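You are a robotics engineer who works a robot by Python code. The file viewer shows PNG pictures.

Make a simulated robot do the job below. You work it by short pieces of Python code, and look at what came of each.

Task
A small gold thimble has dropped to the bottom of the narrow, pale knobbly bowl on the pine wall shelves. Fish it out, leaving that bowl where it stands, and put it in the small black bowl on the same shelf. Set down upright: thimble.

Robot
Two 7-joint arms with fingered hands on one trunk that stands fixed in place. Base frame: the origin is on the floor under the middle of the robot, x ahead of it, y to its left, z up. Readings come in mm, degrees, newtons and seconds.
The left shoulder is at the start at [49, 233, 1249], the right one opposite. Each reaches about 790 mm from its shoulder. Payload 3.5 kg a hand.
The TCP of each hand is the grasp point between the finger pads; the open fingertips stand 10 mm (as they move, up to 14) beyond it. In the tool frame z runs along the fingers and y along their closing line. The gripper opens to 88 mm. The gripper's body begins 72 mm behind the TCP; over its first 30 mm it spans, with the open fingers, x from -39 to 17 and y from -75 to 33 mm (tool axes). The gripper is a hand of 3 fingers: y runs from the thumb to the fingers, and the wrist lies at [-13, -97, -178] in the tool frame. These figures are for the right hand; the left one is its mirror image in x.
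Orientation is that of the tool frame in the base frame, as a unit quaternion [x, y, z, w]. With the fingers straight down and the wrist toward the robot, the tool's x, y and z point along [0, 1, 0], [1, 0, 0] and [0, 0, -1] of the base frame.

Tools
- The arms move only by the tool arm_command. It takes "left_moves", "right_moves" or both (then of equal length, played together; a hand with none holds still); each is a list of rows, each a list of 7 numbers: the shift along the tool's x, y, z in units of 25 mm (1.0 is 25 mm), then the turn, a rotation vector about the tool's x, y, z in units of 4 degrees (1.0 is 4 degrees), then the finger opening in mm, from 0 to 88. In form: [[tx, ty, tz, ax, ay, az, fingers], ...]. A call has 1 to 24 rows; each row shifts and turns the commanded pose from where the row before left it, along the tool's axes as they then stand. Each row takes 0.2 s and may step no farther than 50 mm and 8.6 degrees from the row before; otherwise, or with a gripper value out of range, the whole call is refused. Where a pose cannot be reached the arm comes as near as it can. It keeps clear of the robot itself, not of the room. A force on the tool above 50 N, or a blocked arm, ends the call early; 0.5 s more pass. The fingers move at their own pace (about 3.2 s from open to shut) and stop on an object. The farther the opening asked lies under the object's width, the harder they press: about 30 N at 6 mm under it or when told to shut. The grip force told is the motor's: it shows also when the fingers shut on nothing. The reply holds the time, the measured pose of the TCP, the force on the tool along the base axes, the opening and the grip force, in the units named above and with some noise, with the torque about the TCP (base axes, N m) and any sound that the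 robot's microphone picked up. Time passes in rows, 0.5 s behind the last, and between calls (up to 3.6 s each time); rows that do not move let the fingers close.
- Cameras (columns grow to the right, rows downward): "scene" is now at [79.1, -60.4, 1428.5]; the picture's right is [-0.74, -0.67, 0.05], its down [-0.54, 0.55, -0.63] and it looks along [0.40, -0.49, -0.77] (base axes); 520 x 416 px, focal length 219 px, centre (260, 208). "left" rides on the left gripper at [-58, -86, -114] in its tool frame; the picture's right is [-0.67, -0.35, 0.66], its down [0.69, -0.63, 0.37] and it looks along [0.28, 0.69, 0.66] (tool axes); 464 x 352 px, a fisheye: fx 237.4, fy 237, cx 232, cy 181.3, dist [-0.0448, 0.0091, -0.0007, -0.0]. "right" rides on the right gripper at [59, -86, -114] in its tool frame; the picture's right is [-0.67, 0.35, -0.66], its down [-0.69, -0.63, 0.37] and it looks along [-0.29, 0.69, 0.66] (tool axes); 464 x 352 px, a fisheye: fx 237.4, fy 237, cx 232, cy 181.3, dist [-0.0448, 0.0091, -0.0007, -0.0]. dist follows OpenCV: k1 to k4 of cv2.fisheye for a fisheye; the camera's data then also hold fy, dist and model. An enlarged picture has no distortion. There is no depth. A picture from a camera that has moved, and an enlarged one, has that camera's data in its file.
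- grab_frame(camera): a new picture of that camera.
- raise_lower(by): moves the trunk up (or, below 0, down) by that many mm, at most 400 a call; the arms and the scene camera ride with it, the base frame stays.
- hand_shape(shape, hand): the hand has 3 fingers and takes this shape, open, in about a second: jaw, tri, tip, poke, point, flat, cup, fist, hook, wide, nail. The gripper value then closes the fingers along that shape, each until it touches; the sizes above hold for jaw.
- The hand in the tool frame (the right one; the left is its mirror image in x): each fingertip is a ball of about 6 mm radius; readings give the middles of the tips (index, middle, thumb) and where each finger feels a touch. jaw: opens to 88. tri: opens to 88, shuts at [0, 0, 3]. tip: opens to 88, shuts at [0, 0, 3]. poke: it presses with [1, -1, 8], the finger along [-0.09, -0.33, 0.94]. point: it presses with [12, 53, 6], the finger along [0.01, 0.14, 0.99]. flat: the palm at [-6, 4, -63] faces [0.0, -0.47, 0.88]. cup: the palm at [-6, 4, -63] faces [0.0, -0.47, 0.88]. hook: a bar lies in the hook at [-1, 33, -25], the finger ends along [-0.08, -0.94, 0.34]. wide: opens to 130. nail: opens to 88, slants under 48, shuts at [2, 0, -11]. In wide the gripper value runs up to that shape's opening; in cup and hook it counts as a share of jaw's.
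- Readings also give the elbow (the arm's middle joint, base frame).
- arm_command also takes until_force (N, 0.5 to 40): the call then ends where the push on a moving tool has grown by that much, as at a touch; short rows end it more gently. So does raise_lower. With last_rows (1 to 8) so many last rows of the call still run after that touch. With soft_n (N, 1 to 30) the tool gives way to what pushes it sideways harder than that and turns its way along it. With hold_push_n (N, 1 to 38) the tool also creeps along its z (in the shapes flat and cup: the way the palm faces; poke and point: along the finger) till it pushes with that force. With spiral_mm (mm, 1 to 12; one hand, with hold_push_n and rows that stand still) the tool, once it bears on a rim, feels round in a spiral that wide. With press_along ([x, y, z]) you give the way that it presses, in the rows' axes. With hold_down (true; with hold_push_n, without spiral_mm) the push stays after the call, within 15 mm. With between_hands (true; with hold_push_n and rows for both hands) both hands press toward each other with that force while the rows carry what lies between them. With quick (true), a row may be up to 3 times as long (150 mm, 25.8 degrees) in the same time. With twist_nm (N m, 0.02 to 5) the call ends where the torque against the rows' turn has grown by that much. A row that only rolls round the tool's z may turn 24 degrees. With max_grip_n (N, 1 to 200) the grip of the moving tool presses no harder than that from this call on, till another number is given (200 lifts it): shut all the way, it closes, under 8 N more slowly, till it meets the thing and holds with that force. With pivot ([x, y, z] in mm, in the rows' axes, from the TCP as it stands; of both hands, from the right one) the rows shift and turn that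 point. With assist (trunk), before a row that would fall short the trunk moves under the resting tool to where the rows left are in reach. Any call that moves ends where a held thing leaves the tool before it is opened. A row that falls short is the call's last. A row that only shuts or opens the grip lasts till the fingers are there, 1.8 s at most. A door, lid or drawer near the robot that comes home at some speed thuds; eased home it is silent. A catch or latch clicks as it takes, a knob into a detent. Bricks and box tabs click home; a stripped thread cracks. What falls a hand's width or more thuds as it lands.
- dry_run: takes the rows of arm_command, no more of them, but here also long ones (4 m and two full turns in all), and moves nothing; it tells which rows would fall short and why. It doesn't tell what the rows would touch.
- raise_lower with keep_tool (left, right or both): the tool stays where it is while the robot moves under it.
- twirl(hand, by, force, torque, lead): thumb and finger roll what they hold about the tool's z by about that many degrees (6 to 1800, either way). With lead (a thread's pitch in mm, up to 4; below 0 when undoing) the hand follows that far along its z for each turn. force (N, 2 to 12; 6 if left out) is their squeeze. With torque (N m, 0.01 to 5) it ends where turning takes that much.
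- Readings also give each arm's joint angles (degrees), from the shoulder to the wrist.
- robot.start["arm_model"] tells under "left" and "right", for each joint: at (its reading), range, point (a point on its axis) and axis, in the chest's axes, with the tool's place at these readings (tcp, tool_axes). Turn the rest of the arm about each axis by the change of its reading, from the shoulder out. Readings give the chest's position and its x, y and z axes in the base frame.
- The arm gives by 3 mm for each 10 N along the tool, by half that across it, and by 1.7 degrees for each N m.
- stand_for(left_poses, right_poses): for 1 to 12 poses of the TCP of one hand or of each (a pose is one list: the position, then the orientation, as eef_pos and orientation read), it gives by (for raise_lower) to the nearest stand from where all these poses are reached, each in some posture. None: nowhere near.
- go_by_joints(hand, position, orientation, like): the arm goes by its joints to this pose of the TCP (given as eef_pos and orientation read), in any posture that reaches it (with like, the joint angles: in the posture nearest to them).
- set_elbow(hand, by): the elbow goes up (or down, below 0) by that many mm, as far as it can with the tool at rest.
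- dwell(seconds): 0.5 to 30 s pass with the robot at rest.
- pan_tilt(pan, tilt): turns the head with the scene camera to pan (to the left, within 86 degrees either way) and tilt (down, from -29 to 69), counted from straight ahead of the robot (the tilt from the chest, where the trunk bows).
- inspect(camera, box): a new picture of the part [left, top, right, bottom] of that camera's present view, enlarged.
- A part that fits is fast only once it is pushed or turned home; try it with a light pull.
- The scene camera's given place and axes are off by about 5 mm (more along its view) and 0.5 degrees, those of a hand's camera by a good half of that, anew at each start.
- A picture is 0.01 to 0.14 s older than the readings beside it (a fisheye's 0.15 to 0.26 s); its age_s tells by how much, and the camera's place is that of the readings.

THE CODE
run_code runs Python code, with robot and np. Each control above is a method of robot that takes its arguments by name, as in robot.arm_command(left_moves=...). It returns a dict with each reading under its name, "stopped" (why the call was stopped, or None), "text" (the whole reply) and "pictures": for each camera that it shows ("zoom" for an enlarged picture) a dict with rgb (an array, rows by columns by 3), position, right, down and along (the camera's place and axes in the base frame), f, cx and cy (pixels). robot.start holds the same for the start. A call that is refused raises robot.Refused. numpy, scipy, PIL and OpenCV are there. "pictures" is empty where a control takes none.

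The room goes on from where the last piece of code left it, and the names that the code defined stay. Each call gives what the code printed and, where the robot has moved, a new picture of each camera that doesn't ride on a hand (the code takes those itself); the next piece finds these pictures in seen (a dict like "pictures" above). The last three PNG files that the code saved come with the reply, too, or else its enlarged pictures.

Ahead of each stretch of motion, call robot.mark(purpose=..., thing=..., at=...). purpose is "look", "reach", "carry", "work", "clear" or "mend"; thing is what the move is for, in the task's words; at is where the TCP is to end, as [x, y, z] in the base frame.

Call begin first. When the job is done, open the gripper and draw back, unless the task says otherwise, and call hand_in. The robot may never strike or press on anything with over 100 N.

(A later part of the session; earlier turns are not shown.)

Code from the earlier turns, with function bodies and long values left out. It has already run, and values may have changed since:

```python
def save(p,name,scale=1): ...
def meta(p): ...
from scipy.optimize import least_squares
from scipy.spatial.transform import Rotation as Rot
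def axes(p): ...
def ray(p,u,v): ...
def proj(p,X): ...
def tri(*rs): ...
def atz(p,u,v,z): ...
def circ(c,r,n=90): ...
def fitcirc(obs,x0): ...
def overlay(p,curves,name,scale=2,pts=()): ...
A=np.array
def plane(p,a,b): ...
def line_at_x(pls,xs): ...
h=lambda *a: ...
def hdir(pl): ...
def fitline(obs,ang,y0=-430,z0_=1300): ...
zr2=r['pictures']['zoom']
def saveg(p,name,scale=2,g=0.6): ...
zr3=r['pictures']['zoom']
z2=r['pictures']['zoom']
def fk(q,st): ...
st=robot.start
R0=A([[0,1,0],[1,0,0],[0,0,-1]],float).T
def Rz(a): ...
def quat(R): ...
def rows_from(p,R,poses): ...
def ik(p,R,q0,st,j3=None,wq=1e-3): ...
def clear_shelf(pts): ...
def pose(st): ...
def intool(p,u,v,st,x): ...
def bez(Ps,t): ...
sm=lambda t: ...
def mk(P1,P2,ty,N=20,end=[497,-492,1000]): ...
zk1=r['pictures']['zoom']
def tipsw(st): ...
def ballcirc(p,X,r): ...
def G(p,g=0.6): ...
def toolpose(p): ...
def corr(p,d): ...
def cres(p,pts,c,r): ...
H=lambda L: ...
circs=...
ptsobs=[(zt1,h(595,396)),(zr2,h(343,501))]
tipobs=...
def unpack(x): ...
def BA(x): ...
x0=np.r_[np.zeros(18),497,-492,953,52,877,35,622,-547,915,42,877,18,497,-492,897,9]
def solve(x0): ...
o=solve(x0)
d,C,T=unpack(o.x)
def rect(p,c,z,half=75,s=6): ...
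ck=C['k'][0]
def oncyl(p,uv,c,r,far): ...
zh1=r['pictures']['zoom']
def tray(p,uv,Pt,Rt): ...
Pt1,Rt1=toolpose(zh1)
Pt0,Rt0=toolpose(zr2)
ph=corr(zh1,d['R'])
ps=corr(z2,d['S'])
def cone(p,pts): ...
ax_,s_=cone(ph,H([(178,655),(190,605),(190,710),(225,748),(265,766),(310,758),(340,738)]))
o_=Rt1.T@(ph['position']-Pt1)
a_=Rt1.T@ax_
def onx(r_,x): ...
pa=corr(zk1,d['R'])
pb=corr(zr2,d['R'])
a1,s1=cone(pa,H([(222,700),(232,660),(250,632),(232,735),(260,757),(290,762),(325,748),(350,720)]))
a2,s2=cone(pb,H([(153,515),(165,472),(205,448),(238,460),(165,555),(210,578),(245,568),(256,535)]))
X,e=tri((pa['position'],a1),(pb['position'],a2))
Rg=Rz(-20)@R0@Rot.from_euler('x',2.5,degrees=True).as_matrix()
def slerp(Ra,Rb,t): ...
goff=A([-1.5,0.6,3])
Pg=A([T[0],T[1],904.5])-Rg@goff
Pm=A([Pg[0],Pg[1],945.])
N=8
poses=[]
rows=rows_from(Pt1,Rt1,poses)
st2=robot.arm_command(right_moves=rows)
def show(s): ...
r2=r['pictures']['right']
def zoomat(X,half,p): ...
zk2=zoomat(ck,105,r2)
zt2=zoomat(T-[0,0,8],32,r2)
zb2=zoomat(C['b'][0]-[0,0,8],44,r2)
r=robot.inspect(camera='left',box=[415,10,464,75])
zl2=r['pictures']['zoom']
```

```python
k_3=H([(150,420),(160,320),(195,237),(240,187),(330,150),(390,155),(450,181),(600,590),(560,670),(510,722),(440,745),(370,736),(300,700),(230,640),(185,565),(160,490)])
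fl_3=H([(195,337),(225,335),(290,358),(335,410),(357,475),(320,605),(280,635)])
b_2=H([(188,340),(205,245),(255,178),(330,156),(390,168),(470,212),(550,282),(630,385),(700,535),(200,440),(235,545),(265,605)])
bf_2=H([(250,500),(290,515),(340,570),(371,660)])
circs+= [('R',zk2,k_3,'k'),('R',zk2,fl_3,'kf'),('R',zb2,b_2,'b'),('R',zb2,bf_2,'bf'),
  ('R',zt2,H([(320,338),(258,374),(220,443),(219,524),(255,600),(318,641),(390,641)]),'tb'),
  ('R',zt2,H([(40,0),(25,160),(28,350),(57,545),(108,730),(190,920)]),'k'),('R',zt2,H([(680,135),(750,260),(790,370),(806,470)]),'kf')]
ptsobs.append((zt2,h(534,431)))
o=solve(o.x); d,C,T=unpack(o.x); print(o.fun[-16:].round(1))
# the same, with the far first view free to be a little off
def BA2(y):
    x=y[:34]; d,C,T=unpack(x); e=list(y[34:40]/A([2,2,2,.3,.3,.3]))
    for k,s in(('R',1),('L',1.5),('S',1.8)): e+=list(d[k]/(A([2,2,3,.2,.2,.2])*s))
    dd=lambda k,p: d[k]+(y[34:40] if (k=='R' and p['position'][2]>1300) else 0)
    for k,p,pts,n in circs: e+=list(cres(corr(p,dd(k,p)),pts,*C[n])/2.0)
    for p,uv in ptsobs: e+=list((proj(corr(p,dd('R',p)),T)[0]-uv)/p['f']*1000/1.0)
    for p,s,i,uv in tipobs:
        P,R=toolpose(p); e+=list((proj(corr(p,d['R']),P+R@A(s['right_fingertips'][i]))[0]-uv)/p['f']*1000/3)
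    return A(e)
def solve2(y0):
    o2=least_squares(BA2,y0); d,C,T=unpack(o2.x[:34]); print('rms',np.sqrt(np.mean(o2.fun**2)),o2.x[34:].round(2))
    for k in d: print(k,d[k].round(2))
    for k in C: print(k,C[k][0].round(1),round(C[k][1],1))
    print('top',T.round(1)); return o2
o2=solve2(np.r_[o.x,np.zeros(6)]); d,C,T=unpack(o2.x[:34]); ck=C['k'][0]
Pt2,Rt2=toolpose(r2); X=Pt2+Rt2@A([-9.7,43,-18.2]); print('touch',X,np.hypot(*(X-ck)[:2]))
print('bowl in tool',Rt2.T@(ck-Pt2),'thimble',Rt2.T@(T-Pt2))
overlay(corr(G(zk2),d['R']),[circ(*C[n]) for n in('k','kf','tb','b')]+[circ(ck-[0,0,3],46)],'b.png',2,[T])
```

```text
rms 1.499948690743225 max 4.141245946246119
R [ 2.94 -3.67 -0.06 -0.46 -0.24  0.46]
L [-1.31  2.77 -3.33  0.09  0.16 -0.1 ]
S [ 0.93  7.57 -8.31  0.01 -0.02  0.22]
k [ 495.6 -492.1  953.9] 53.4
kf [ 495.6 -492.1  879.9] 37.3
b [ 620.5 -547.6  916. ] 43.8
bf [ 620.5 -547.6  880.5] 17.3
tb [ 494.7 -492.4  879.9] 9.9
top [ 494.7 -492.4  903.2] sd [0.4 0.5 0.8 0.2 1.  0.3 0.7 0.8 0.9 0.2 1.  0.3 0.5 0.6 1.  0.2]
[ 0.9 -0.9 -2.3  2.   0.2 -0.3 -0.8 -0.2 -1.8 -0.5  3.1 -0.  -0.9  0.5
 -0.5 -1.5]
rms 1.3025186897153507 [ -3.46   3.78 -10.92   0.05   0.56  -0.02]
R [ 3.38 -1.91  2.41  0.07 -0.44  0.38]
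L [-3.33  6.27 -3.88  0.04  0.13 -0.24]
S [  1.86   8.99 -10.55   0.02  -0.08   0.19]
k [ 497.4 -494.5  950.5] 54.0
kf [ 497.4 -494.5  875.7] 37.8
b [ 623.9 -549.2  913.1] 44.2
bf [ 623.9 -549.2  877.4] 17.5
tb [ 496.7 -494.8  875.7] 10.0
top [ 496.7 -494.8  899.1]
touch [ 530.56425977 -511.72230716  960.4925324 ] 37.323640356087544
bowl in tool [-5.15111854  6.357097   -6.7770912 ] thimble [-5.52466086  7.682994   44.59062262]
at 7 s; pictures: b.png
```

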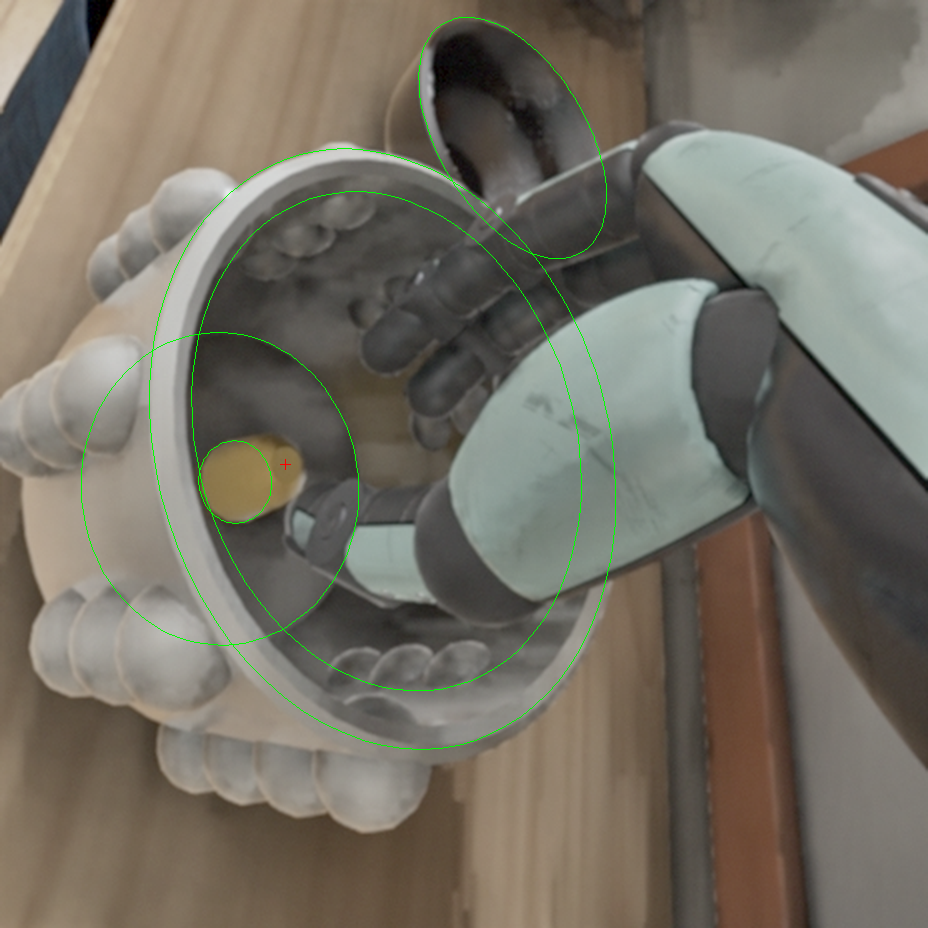

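```python
r=robot.grab_frame(camera='right'); r2b=r['pictures']['right']; print(r['text']); print(meta(r2b)); print(meta(r2))
circs=circs[:13]; ptsobs=ptsobs[:2]
o=solve(x0); d,C,T=unpack(o.x); ck=C['k'][0]
zk2b=zoomat(ck,105,r2b); zt2b=zoomat(T-[0,0,8],32,r2b)
overlay(corr(G(zk2b),d['R']),[circ(*C[n]) for n in('k','kf','tb','b')],'b.png',2,[T])
overlay(corr(G(zt2b),d['R']),[circ(*C[n]) for n in('k','kf','tb')],'c.png',2,[T])
```

```text
taken
{'position': array([ 437.4, -403.2, 1060.9]), 'right': array([ 0.1156, -0.7559,  0.6443]), 'down': array([-0.8417, -0.4191, -0.3405]), 'along': array([ 0.5275, -0.503 , -0.6847]), 'f': 237.4, 'cx': 232.0, 'cy': 181.3, 'fy': 237.0, 'dist': array([-0.0448,  0.0091, -0.0007, -0.    ]), 'model': 'fisheye', 'age_s': 0.216}
{'position': array([ 437.4, -403.2, 1060.9]), 'right': array([ 0.1156, -0.7559,  0.6443]), 'down': array([-0.8417, -0.4191, -0.3405]), 'along': array([ 0.5275, -0.503 , -0.6847]), 'f': 237.4, 'cx': 232.0, 'cy': 181.3, 'fy': 237.0, 'dist': array([-0.0448,  0.0091, -0.0007, -0.    ]), 'model': 'fisheye', 'age_s': 0.216}
rms 0.778661836439864 max 3.1075946569512904
R [ 2.13 -1.86  1.58  0.11 -0.04  0.24]
L [-0.09 -2.04 -6.64  0.08  0.3  -0.11]
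S [-0.52  0.6   2.32  0.02 -0.04  0.16]
k [ 493.5 -487.6  963.6] 50.6
kf [ 493.5 -487.6  894. ] 35.3
b [ 609.6 -536.9  931. ] 41.1
bf [ 609.6 -536.9  898.2] 16.2
tb [ 492.9 -487.8  894. ] 9.4
top [ 492.9 -487.8  915.4] sd [0.5 0.8 1.1 0.2 1.5 0.4 1.3 1.4 1.7 0.3 2.1 0.4 0.5 0.9 1.5 0.3]
at 7 s; pictures: b.png, c.png
```

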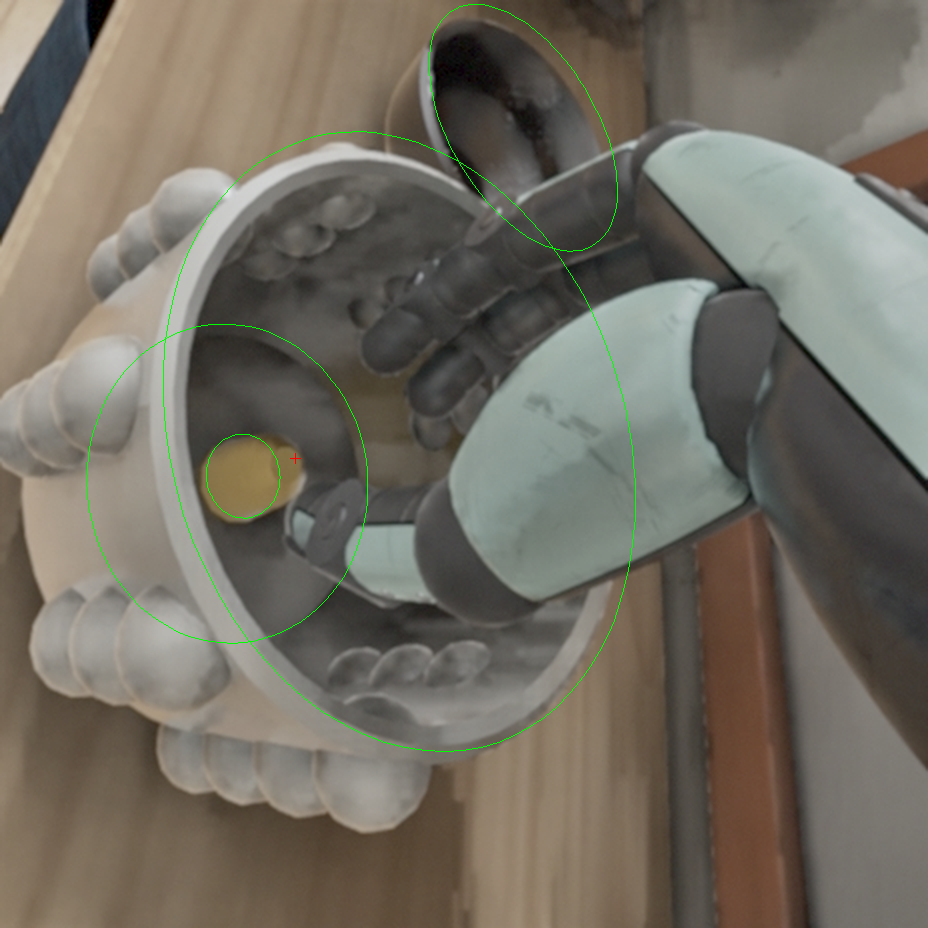

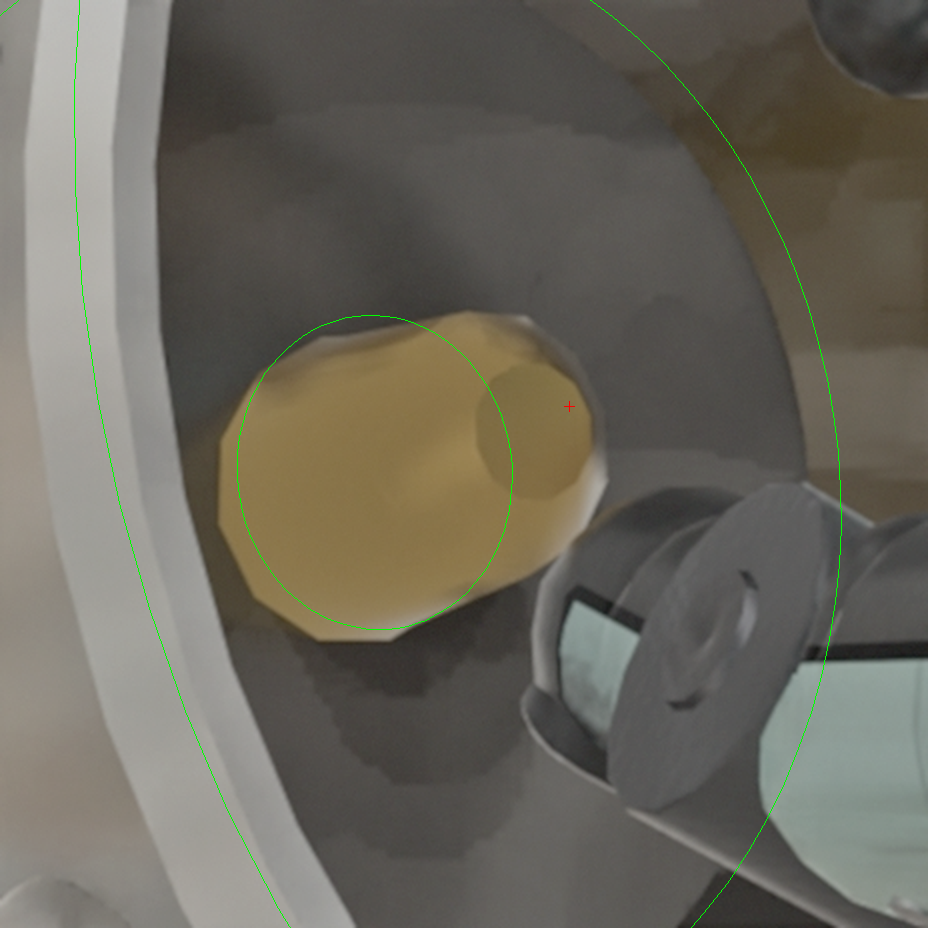

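```python
st3=robot.dwell(seconds=0.5); show(st3)
r=robot.grab_frame(camera='right'); r3=r['pictures']['right']; print(meta(r3)); print(toolpose(r3))
zk3=zoomat(ck,105,r3); zt3=zoomat(T-[0,0,8],32,r3); zb3=zoomat(C['b'][0]-[0,0,8],44,r3)
overlay(corr(G(zk3),d['R']),[circ(*C[n]) for n in('k','kf','tb','b')],'a.png',2,[T])
overlay(corr(G(zt3),d['R']),[circ(*C[n]) for n in('k','kf','tb')],'b.png',2,[T])
overlay(corr(G(zb3),d['R']),[circ(*C[n]) for n in('b','bf')],'c.png',2,[T])
```

```text
None
time_s: 7.6
right_eef_pos: [494.7, -488.4, 943.8]
right_orientation: [0.821, 0.571, -0.012, -0.014]
right_contact_force: [-1.5, 0.9, 0.0]
right_mean force: [-0.89, -0.18, 0.67]
right_moment: [0.01, -0.04, 0.0]
right_width: 25.0
right_finger_force: 0.0
right_shape: jaw
right_fingertips: [[5.9, 19.1, 3.1], [-8.6, 17.2, 2.7], [0.2, -20.3, 2.4]]
right_touch: [-, [-8.8, 42.6, -17.8], -]
right_joint angles: [100.0, 11.7, 134.5, 94.6, 110.6, 62.7, 77.0]
right_elbow: [350.9, -215.6, 1256.0]
chest position: [-8.2, -1.1, 1226.8]
{'position': array([ 437.3, -403.1, 1060.8]), 'right': array([ 0.115 , -0.7557,  0.6446]), 'down': array([-0.8416, -0.419 , -0.3409]), 'along': array([ 0.5278, -0.5033, -0.6842]), 'f': 237.4, 'cx': 232.0, 'cy': 181.3, 'fy': 237.0, 'dist': array([-0.0448,  0.0091, -0.0007, -0.    ]), 'model': 'fisheye', 'age_s': 0.226}
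(array([ 493.00764492, -487.33724879,  943.86521384]), array([[ 0.35057885,  0.93584546, -0.0358852 ],
       [ 0.93652814, -0.35044567,  0.01014245],
       [-0.00308404, -0.03716323, -0.99930445]]))
at 8 s; pictures: scene, a.png, b.png, c.png
```

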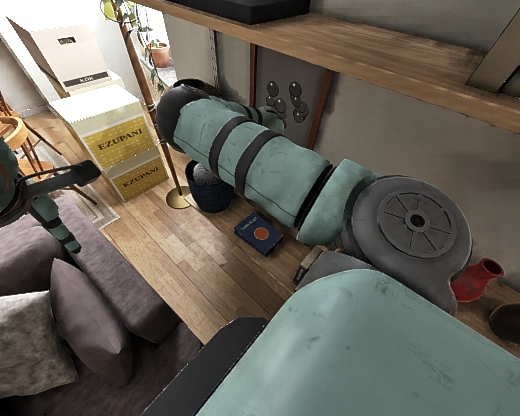

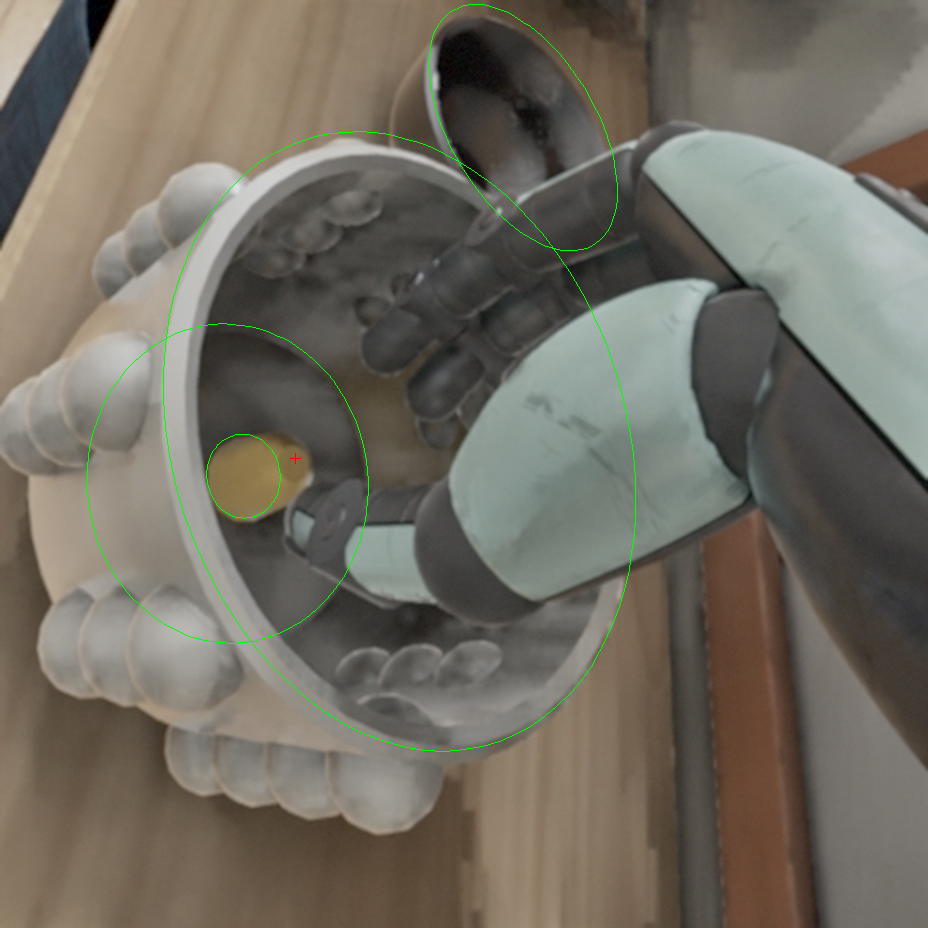

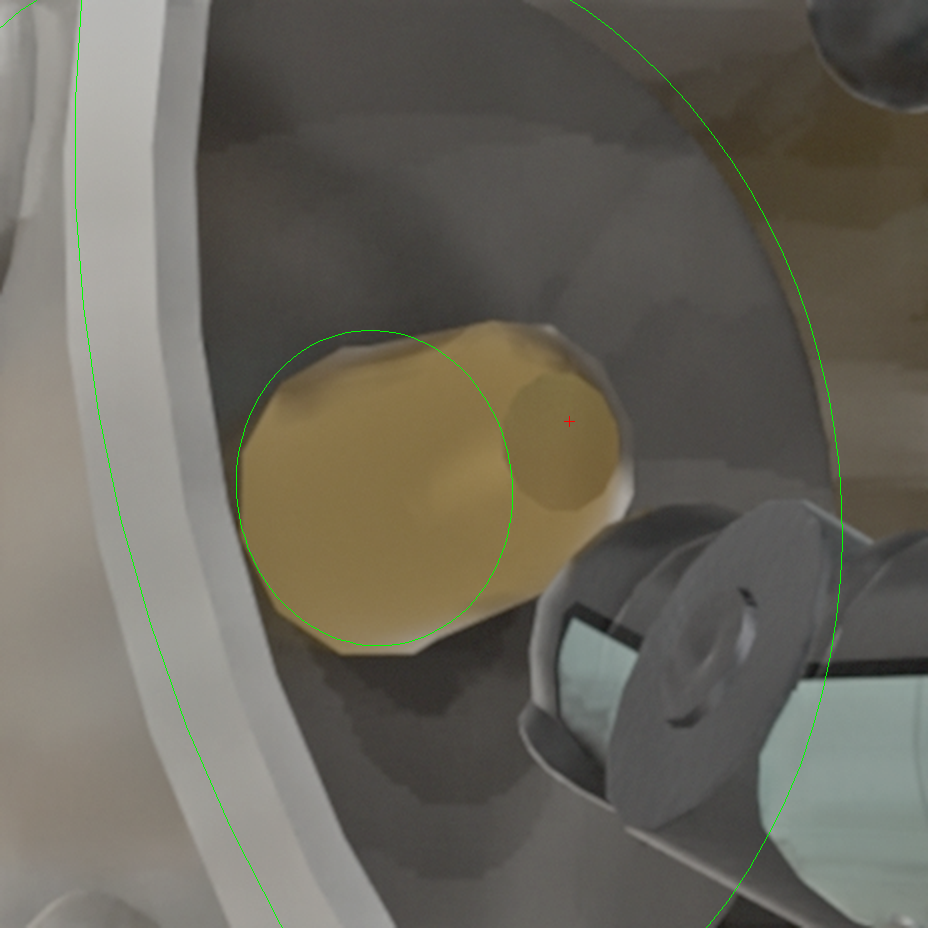

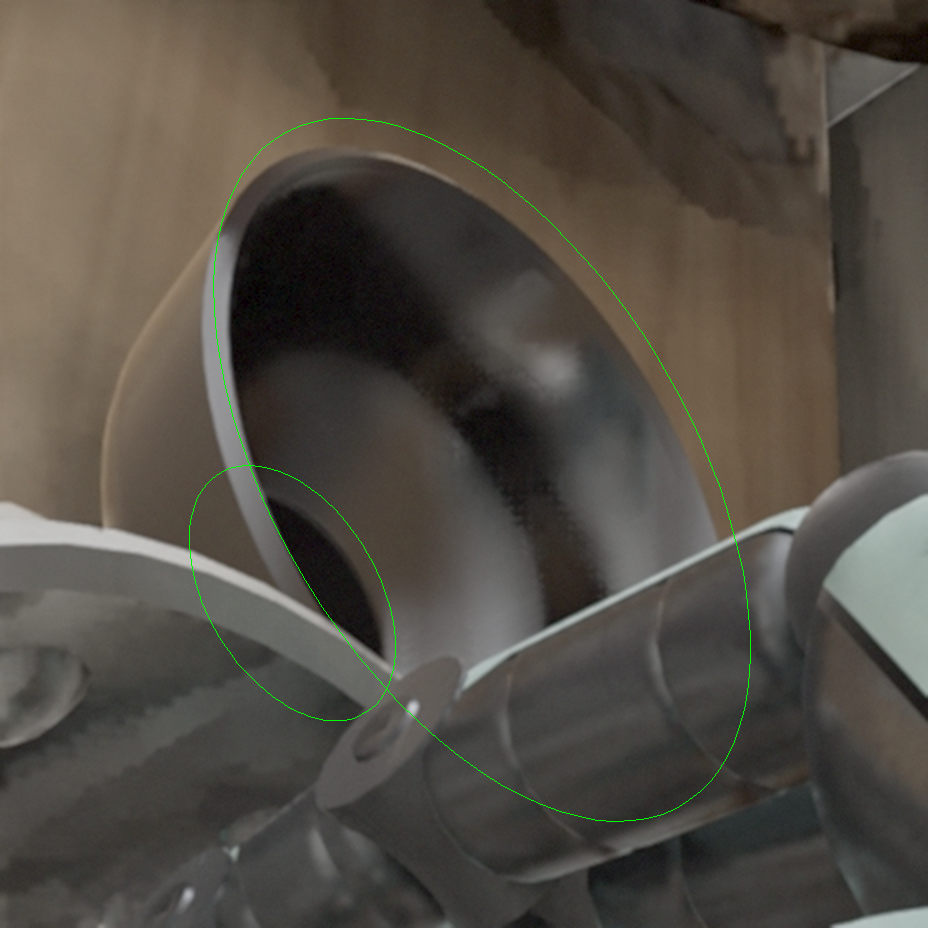

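```python
r=robot.inspect(camera='right',box=[185,245,295,325]); zk3n=r['pictures']['zoom']; saveg(zk3n,'c.png')
circs=circs[:13]+[('R',zk3,H([(161,400),(170,315),(205,232),(250,183),(340,145),(400,150),(460,177),(578,668),(525,720),(455,743),(385,735),(315,700),(243,640)]),'k'),
 ('R',zt3,H([(77,0),(63,150),(67,340),(97,540),(148,725),(230,920)]),'k'),
 ('R',zb3,H([(0,519),(100,528),(200,560),(300,610),(400,677)]),'k'),
 ('R',zt3,H([(700,135),(770,255),(815,375),(835,480)]),'kf'),('R',zk3,H([(205,333),(232,331),(297,355),(288,633)]),'kf'),
 ('R',zt3,H([(343,348),(281,385),(243,455),(242,537),(278,613),(342,654),(414,654)]),'tb'),
 ('R',zb3,H([(202,330),(220,235),(270,170),(340,148),(400,159),(480,203),(565,278),(645,380),(715,530),(213,430),(248,530),(280,595)]),'b'),
 ('R',zb3,H([(268,497),(305,513),(352,565),(385,650)]),'bf')]
ptsobs=ptsobs[:2]+[(zt3,h(560,442))]
def lagged(p,l):
    q=dict(p); Pt,_=toolpose(p); Rr=Rz(l[3])
    q['position']=Pt+l[:3]+Rr@(A(p['position'])-Pt)
    for k in('right','down','along'): q[k]=Rr@A(p[k])
    return q
def BA3(y):
    x=y[:34]; d,C,T=unpack(x); e=list((y[34:38]-[0,2,0,.5])/A([1.5,3,1,1]))
    for k,s in(('R',1),('L',1.2),('S',1.8)): e+=list(d[k]/(A([2,2,3,.2,.2,.2])*s))
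    cc=lambda k,p: corr(lagged(p,y[34:38]) if (k=='R' and abs(p['position'][2]-1117.1)<.01) else p,d[k])
    for k,p,pts,n in circs: e+=list(cres(cc(k,p),pts,*C[n])/2.0)
    for p,uv in ptsobs: e+=list((proj(cc('R',p),T)[0]-uv)/p['f']*1000/1.0)
    for p,s,i,uv in tipobs:
        P,R=toolpose(p); e+=list((proj(corr(p,d['R']),P+R@A(s['right_fingertips'][i]))[0]-uv)/p['f']*1000/3)
    return A(e)
def solve3(y0):
    o2=least_squares(BA3,y0); d,C,T=unpack(o2.x[:34]); print('rms',np.sqrt(np.mean(o2.fun**2)),o2.x[34:].round(2))
    for k in d: print(k,d[k].round(2))
    for k in C: print(k,C[k][0].round(1),round(C[k][1],1))
    print('top',T.round(1)); return o2
o3=solve3(np.r_[o.x,np.zeros(4)]); d,C,T=unpack(o3.x[:34]); ck=C['k'][0]
Pt3,Rt3=toolpose(r3); X=Pt3+Rt3@A([-9.2,42.8,-18]); print('touch',X,np.hypot(*(X-ck)[:2]))
print('bowl in tool',Rt3.T@(ck-Pt3),'thimble',Rt3.T@(T-Pt3))
overlay(corr(G(zk3),d['R']),[circ(*C[n]) for n in('k','kf','tb','b')]+[circ(ck-[0,0,3],46)],'b.png',2,[T,X])
```

```text
rms 0.918972635090917 [ 0.15 -1.7  -3.11 -0.26]
R [ 2.63 -2.87  0.26 -0.18 -0.16  0.48]
L [-0.04 -0.77 -5.93  0.04  0.36 -0.02]
S [-0.73  1.84  2.23 -0.05  0.04  0.23]
k [ 493.6 -488.8  960.2] 50.9
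kf [ 493.6 -488.8  890.6] 35.4
b [ 610.5 -540.1  926.4] 41.5
bf [ 610.5 -540.1  893.1] 16.4
tb [ 492.7 -489.1  890.6] 9.5
top [ 492.7 -489.1  911.8]
touch [ 530.48243873 -511.13494671  960.29048104] 43.13487198558627
bowl in tool [ -1.24879865   0.43439937 -16.40197944] thimble [-1.62892084  1.53367444 32.04868139]
at 8 s; pictures: c.png, b.png
```

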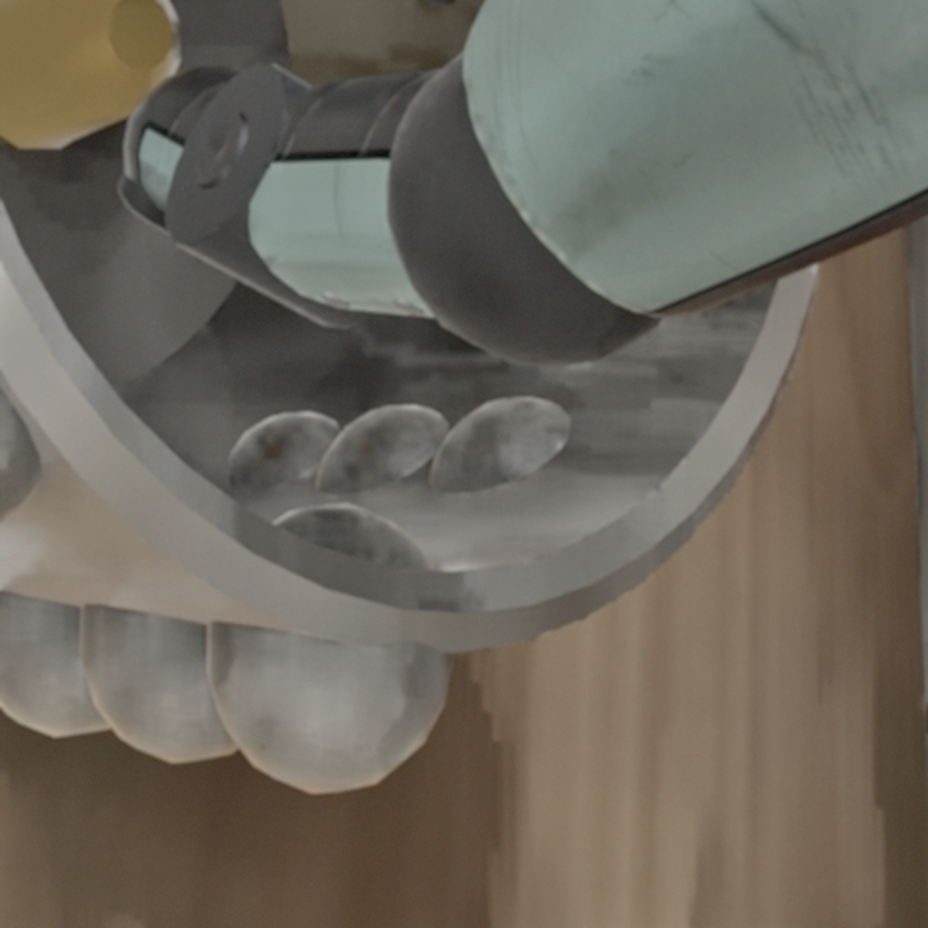

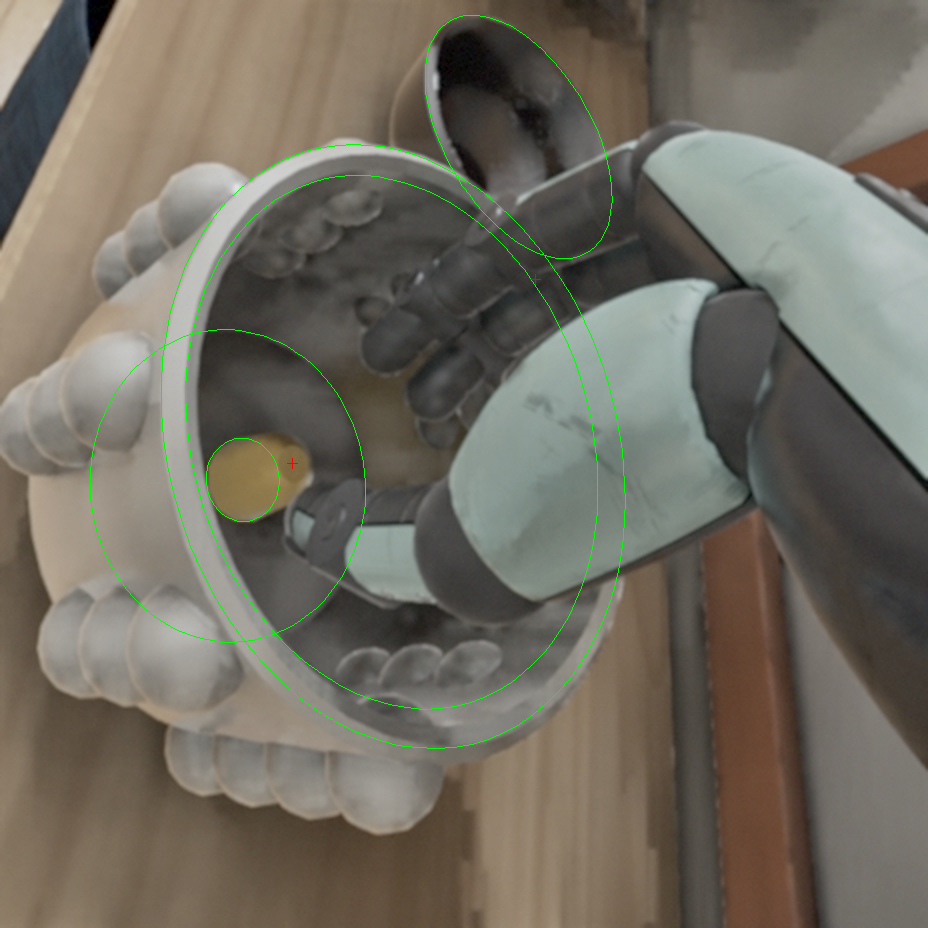

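```python
Pup=A([492.8,-488.8,978.])
N=5; poses=[(Pt3+(Pup-Pt3)*A([sm(i/N*2-1),sm(i/N*2-1),sm(i/N)]),Rt3,26.5) for i in range(1,N+1)]
robot.mark(purpose='mend',thing='thimble',at=Pup.tolist())
s=robot.arm_command(right_moves=rows_from(Pt3,Rt3,poses)); show(s)
s=robot.hand_shape(shape='tip',hand='right'); show(s)
r=robot.grab_frame(camera='right'); r4=r['pictures']['right']; print(toolpose(r4)); st4=s
zh4=robot.inspect(camera='right',box=[150,115,365,330])['pictures']['zoom']; saveg(zh4,'a.png')
zl4=robot.inspect(camera='left',box=[415,10,464,75])['pictures']['zoom']; saveg(zl4,'b.png')
```

```text
None
time_s: 8.8
right_eef_pos: [495.5, -490.6, 977.7]
right_orientation: [0.821, 0.57, -0.012, -0.015]
right_contact_force: [0.8, -0.1, 0.3]
right_moment: [-0.01, -0.02, 0.0]
right_width: 25.5
right_finger_force: 0.0
right_shape: jaw
right_fingertips: [[5.9, 19.1, 3.1], [-9.3, 18.6, 2.6], [0.2, -20.3, 2.4]]
right_joint angles: [103.9, 12.3, 132.3, 96.5, 105.3, 64.6, 78.3]
right_elbow: [348.6, -213.9, 1277.7]
right joints allow a turn about the tool's z of: [50.0, -110.0]
chest position: [-7.8, -1.3, 1226.8]
None
time_s: 9.7
right_eef_pos: [496.0, -490.3, 977.6]
right_orientation: [0.821, 0.571, -0.012, -0.015]
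right_contact_force: [-0.5, 0.5, -0.5]
right_moment: [0.04, -0.01, 0.01]
right_width: 77.9
right_finger_force: 0.0
right_shape: tip
right_fingertips: [[-0.6, 49.5, 1.8], [-7.9, -3.2, -35.8], [-0.6, -48.8, 2.3]]
right_joint angles: [103.9, 12.3, 132.3, 96.4, 105.3, 64.6, 78.5]
right_elbow: [348.6, -213.9, 1277.7]
chest position: [-7.8, -1.3, 1226.8]
(array([ 494.5023641 , -490.4650339 ,  978.77218478]), array([[ 0.35081177,  0.93569673, -0.03745316],
       [ 0.93644503, -0.35058819,  0.0125948 ],
       [-0.00134572, -0.03949123, -0.99921901]]))
at 10 s; pictures: scene, a.png, b.png
```

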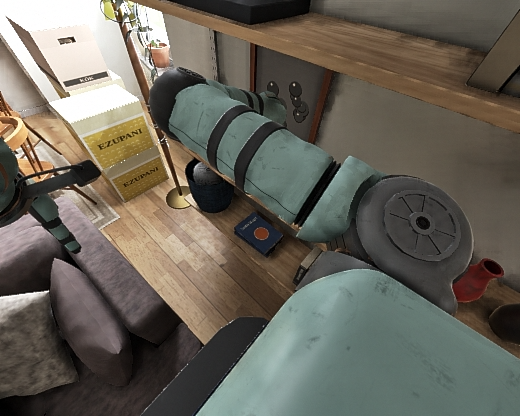

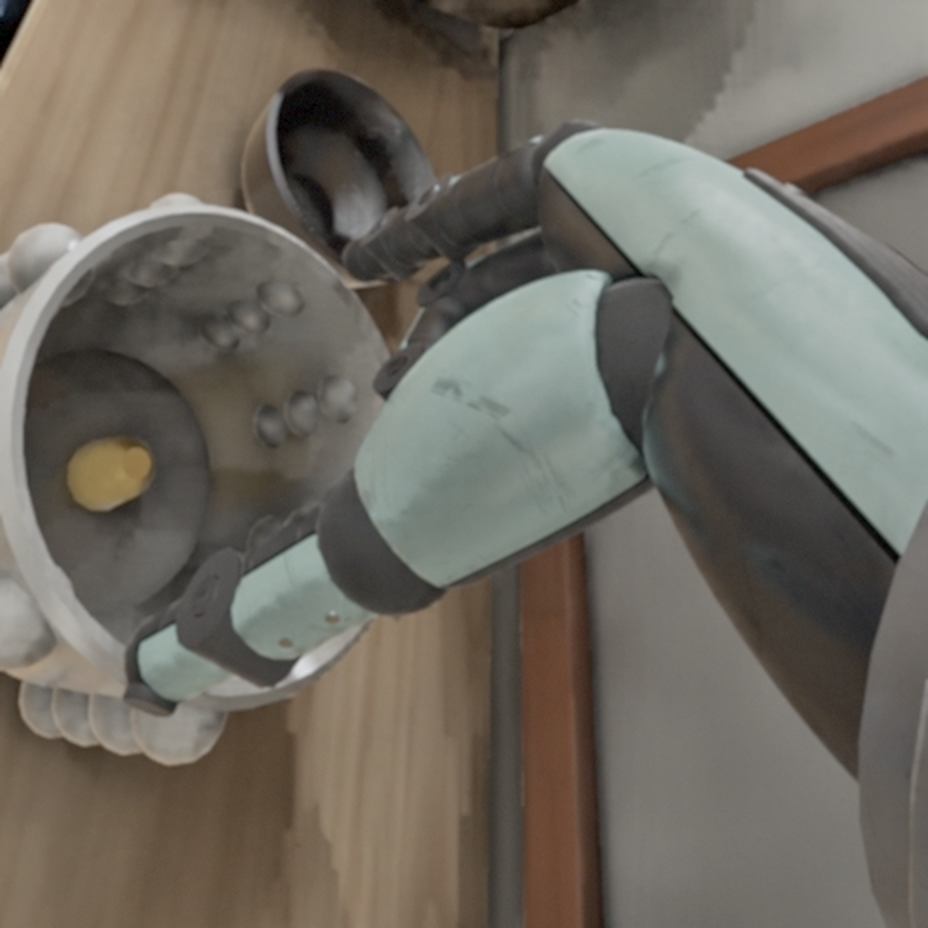

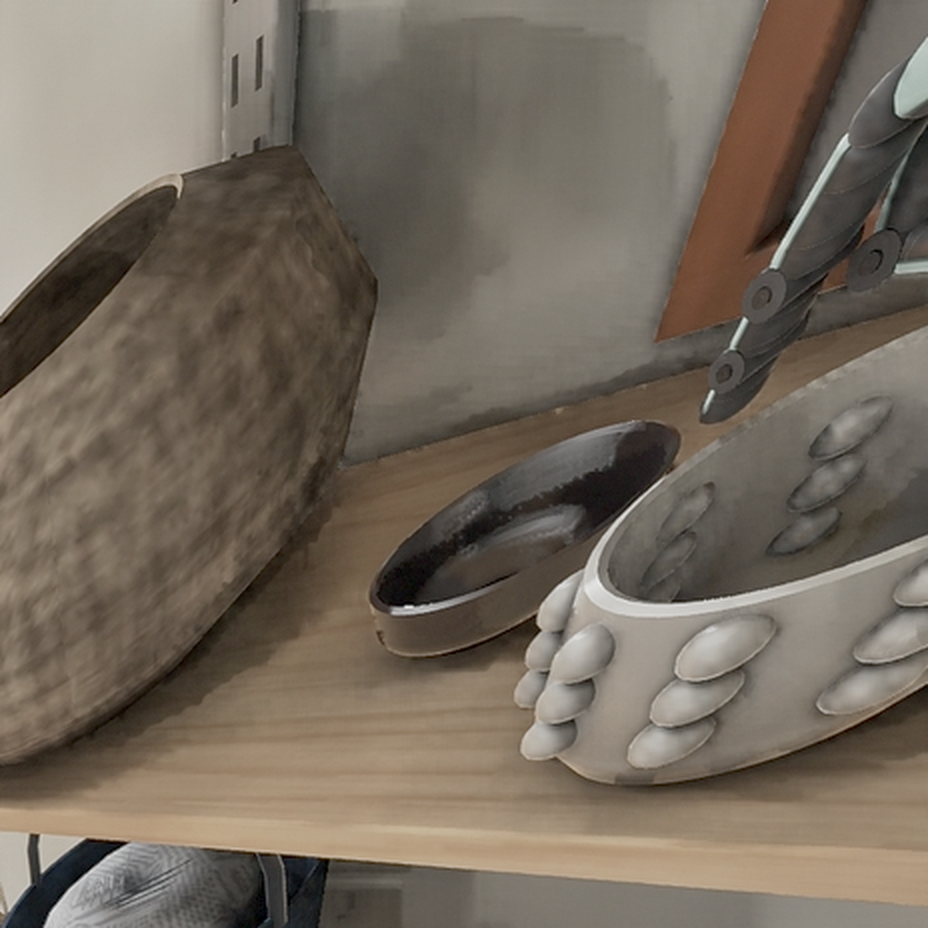

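```python
zk4=zoomat(ck,88,r4); zt4=zoomat(T-[0,0,8],30,r4); zb4=zoomat(C['b'][0]-[0,0,8],42,r4)
overlay(corr(G(zk4),d['R']),[circ(*C[n]) for n in('k','kf','tb','b')],'a.png',2,[T])
overlay(corr(G(zt4),d['R']),[circ(*C[n]) for n in('k','kf','tb')],'b.png',2,[T])
Pt4,Rt4=toolpose(r4); tw=Pt4+A(st4['right_fingertips'])@Rt4.T
overlay(corr(G(zb4),d['R']),[circ(*C[n]) for n in('b','bf')],'c.png',2,tw)
```

```text
at 13 s; pictures: a.png, b.png, c.png
```

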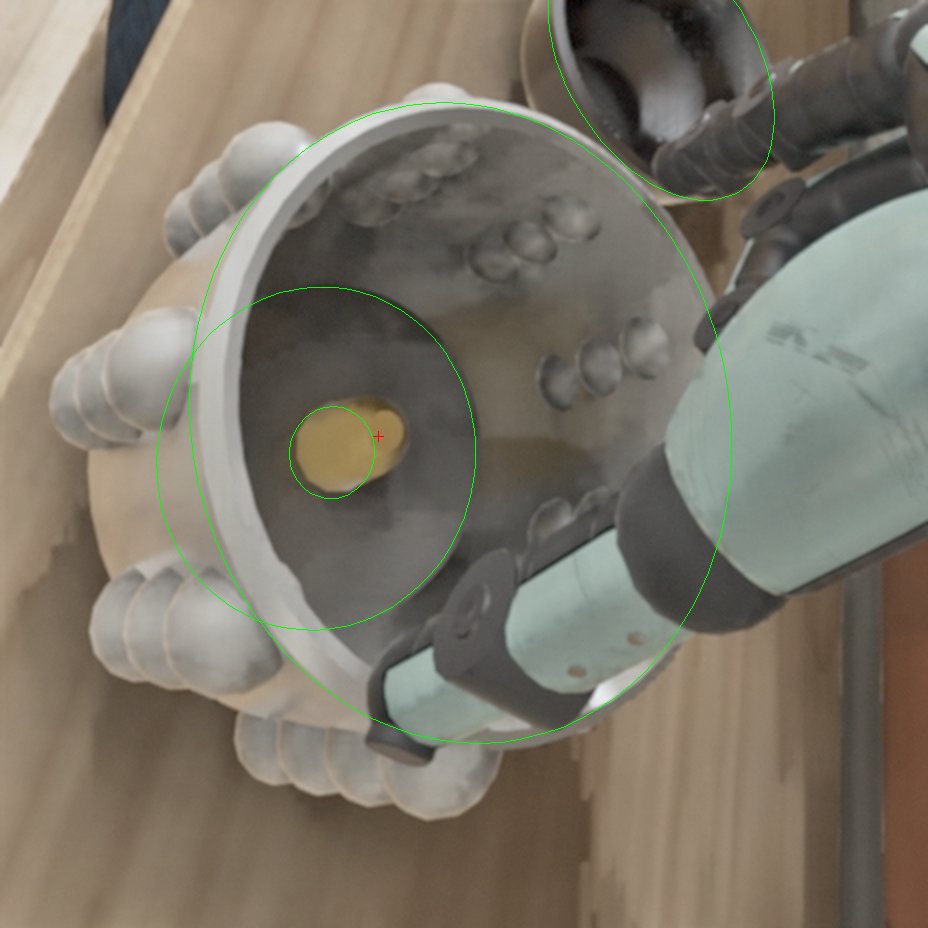

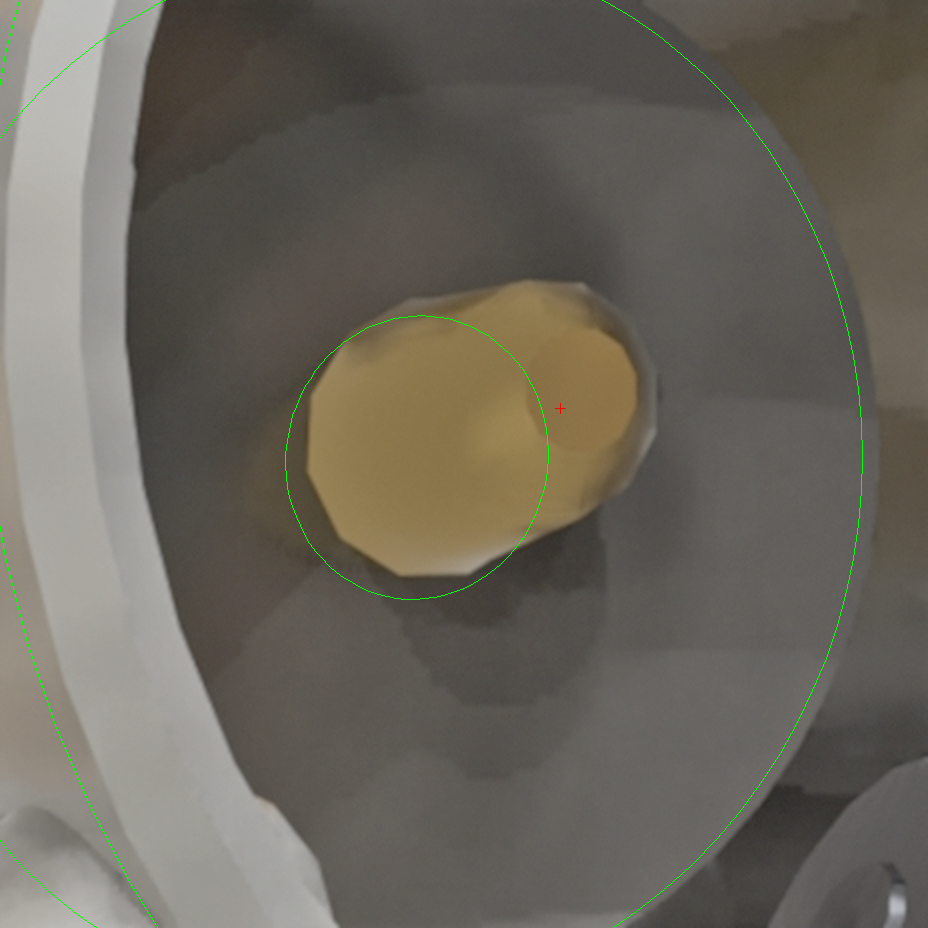

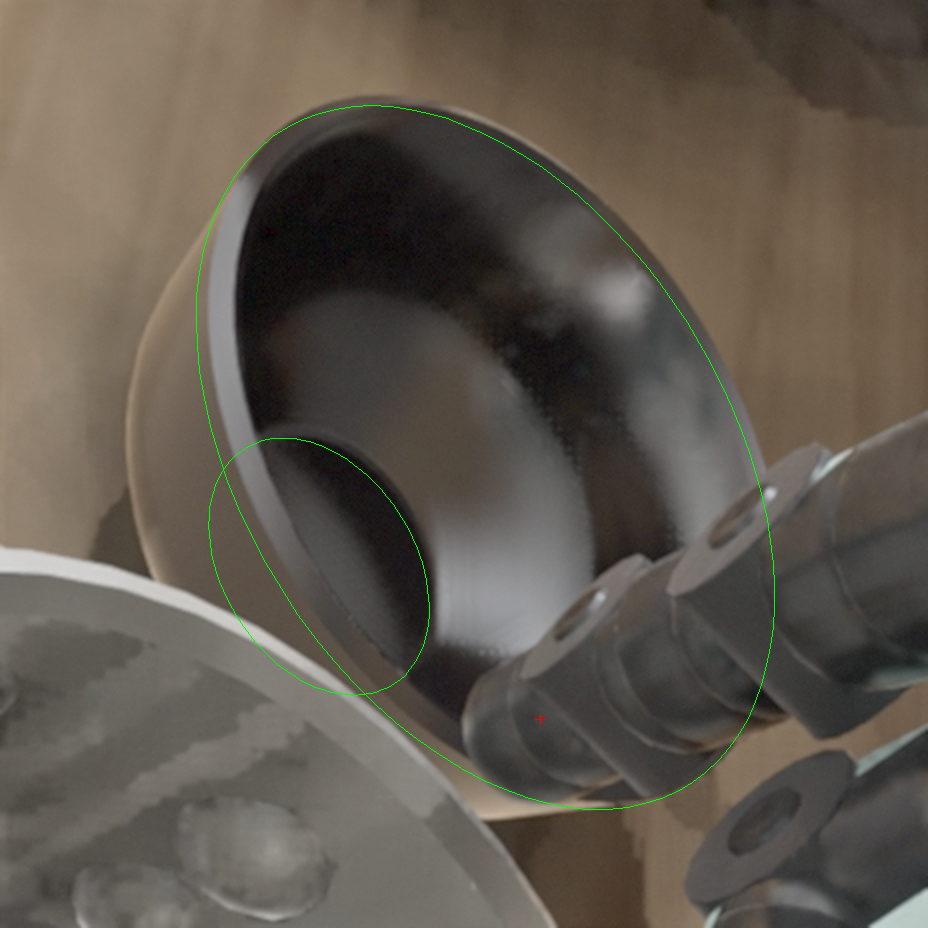

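```python
print(meta(zk4),toolpose(zk4)[0])
circs+=[('R',zk4,H([(196,400),(207,300),(238,218),(285,162),(360,112),(450,97),(520,106),(600,148),(700,265),(215,520),(255,610),(320,685)]),'k'),
 ('R',zt4,H([(33,30),(8,190),(6,350),(22,510),(65,680),(140,860)]),'k'),
 ('R',zb4,H([(0,547),(130,570),(250,625),(370,700),(480,815),(553,925)]),'k'),
 ('R',zt4,H([(650,0),(760,105),(830,225),(872,370),(878,480),(850,650)]),'kf'),('R',zk4,H([(255,298),(330,280),(400,301),(440,570),(380,612)]),'kf'),
 ('R',zt4,H([(410,299),(350,333),(311,397),(307,470),(340,538),(401,576),(470,574)]),'tb'),
 ('R',zb4,H([(208,300),(235,185),(295,120),(380,95),(450,108),(530,145),(620,217),(700,322),(765,465),(220,410),(265,525),(330,640),(420,730)]),'b'),
 ('R',zb4,H([(258,432),(300,428),(370,465),(420,530),(437,600),(428,655)]),'bf')]
ptsobs.append((zt4,h(582,389)))
views=[]
def vid(p):
    key=tuple(np.round(p['position'],1))
    if key not in views: views.append(key)
    return views.index(key)
def shifted(p,l):
    q=dict(p); q['position']=A(p['position'])+l; return q
def BA4(y):
    x=y[:34]; d,C,T=unpack(x); L=y[34:].reshape(-1,3); e=[]
    for key,l in zip(views,L): e+=list(l/(2.5 if abs(key[2]-1117.1)<.01 else 1.0))
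    for k,s in(('R',1),('L',1.2),('S',1.8)): e+=list(d[k]/(A([2,2,3,.2,.2,.2])*s))
    cc=lambda k,p: corr(shifted(p,L[vid(p)]) if k=='R' else p,d[k])
    for k,p,pts,n in circs: e+=list(cres(cc(k,p),pts,*C[n])/3.0)
    for p,uv in ptsobs: e+=list((proj(cc('R',p),T)[0]-uv)/p['f']*1000/2.0)
    for p,s,i,uv in tipobs:
        P,R=toolpose(p); e+=list((proj(corr(p,d['R']),P+R@A(s['right_fingertips'][i]))[0]-uv)/p['f']*1000/4)
    return A(e)
def solve4(x):
    for k,p,_,_ in circs:
        if k=='R': vid(p)
    o=least_squares(BA4,np.r_[x[:34],np.zeros(3*len(views))]); d,C,T=unpack(o.x[:34]); L=o.x[34:].reshape(-1,3)
    print('rms',np.sqrt(np.mean(o.fun**2))); print([(float(v[2]),l.round(1).tolist()) for v,l in zip(views,L)])
    for k in d: print(k,d[k].round(2))
    for k in C: print(k,C[k][0].round(1),round(C[k][1],1))
    print('top',T.round(1)); return o,d,C,T,L
o4,d,C,T,L=solve4(o3.x); ck=C['k'][0]
for p in (zk1,zk3,zk4):
    P,R=toolpose(shifted(p,L[vid(p)])); print('tool',P.round(1),'thimble-tool',(T-P).round(1))
```

```text
{'position': array([ 439. , -406.6, 1095.9]), 'right': array([ 0.1157, -0.7575,  0.6425]), 'down': array([-0.8422, -0.4177, -0.3408]), 'along': array([ 0.5266, -0.5017, -0.6863]), 'f': 491.6, 'cx': 317.6, 'cy': 81.4, 'age_s': 0.222} [ 494.50430056 -490.54870858  978.66141016]
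rms 0.6292307197775174
[(1117.1, [0.9, -1.1, -2.4]), (1343.2, [-0.5, -1.0, 0.2]), (1060.8, [0.5, 0.7, 1.0]), (1095.9, [-0.0, 0.7, -1.0])]
R [ 2.68 -1.99  1.68  0.06 -0.23  0.22]
L [ 0.2  -1.18 -5.14  0.07  0.26 -0.04]
S [-0.27  1.19  0.87 -0.09 -0.01  0.07]
k [ 494.9 -489.4  959.6] 51.2
kf [ 494.9 -489.4  889.6] 35.7
b [ 611.4 -539.1  926.6] 41.4
bf [ 611.4 -539.1  893.4] 16.4
tb [ 494.3 -489.8  889.6] 9.6
top [ 494.3 -489.8  910.8]
tool [ 494.  -490.9 1000.2] thimble-tool [  0.3   1.  -89.4]
tool [ 493.5 -486.6  944.8] thimble-tool [  0.7  -3.2 -34.1]
tool [ 494.5 -489.9  977.7] thimble-tool [ -0.2   0.1 -66.9]
at 13 s; pictures: none, as the robot has not moved
```

```python
Rc=Rg.copy()   # commanded orientation
def line_rows(delta,N,w,ease=True,still=0):
    delta=A(delta,float); f=(sm if ease else (lambda t:t))
    rows=[[*(Rc.T@delta*(f(i/N)-f((i-1)/N))/25),0,0,0,w] for i in range(1,N+1)]+[[0,0,0,0,0,0,w]]*still
    return [[float(x) for x in r_] for r_ in rows]
robot.mark(purpose='reach',thing='thimble',at=[495.5,-490.3,904.5])
rows=[[0,0,0,0,0,0,28]]+line_rows([0.8,-1.1,-52],12,28,ease=False,still=1)
st5=robot.arm_command(right_moves=rows,until_force=3); show(st5)
r5=robot.grab_frame(camera='right')['pictures']['right']; Pt5,Rt5=toolpose(r5); print(Pt5)
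tw=Pt5+A(st5['right_fingertips'])@Rt5.T
zk5=zoomat(ck,115,r5); zt5=zoomat(T+[0,0,2],48,r5)
overlay(corr(G(zk5),d['R']),[circ(*C[n]) for n in('k','kf','tb','b')],'a.png',2,[T])
overlay(corr(G(zt5),d['R']),[circ(*C[n]) for n in('k','kf','tb')]+[ballcirc(corr(zt5,d['R']),tw[i],6) for i in(0,2)],'b.png',2,[T])
```

```text
None
time_s: 16.7
right_eef_pos: [496.5, -491.7, 927.0]
right_orientation: [0.821, 0.571, -0.012, -0.015]
right_contact_force: [-0.4, 0.1, -0.5]
right_moment: [0.01, -0.02, 0.0]
right_width: 27.7
right_finger_force: 0.1
right_shape: tip
right_fingertips: [[-0.3, 18.9, 2.2], [-6.4, -3.2, -39.1], [0.1, -21.0, 2.4]]
right_joint angles: [97.8, 12.1, 135.1, 92.6, 112.3, 62.0, 76.8]
right_elbow: [355.2, -224.7, 1243.1]
right joints allow a turn about the tool's z of: [30.0, -100.0]
chest position: [-6.8, -1.4, 1226.2]
[ 496.6616171  -492.0807379   928.15897369]
at 17 s; pictures: scene, a.png, b.png
```

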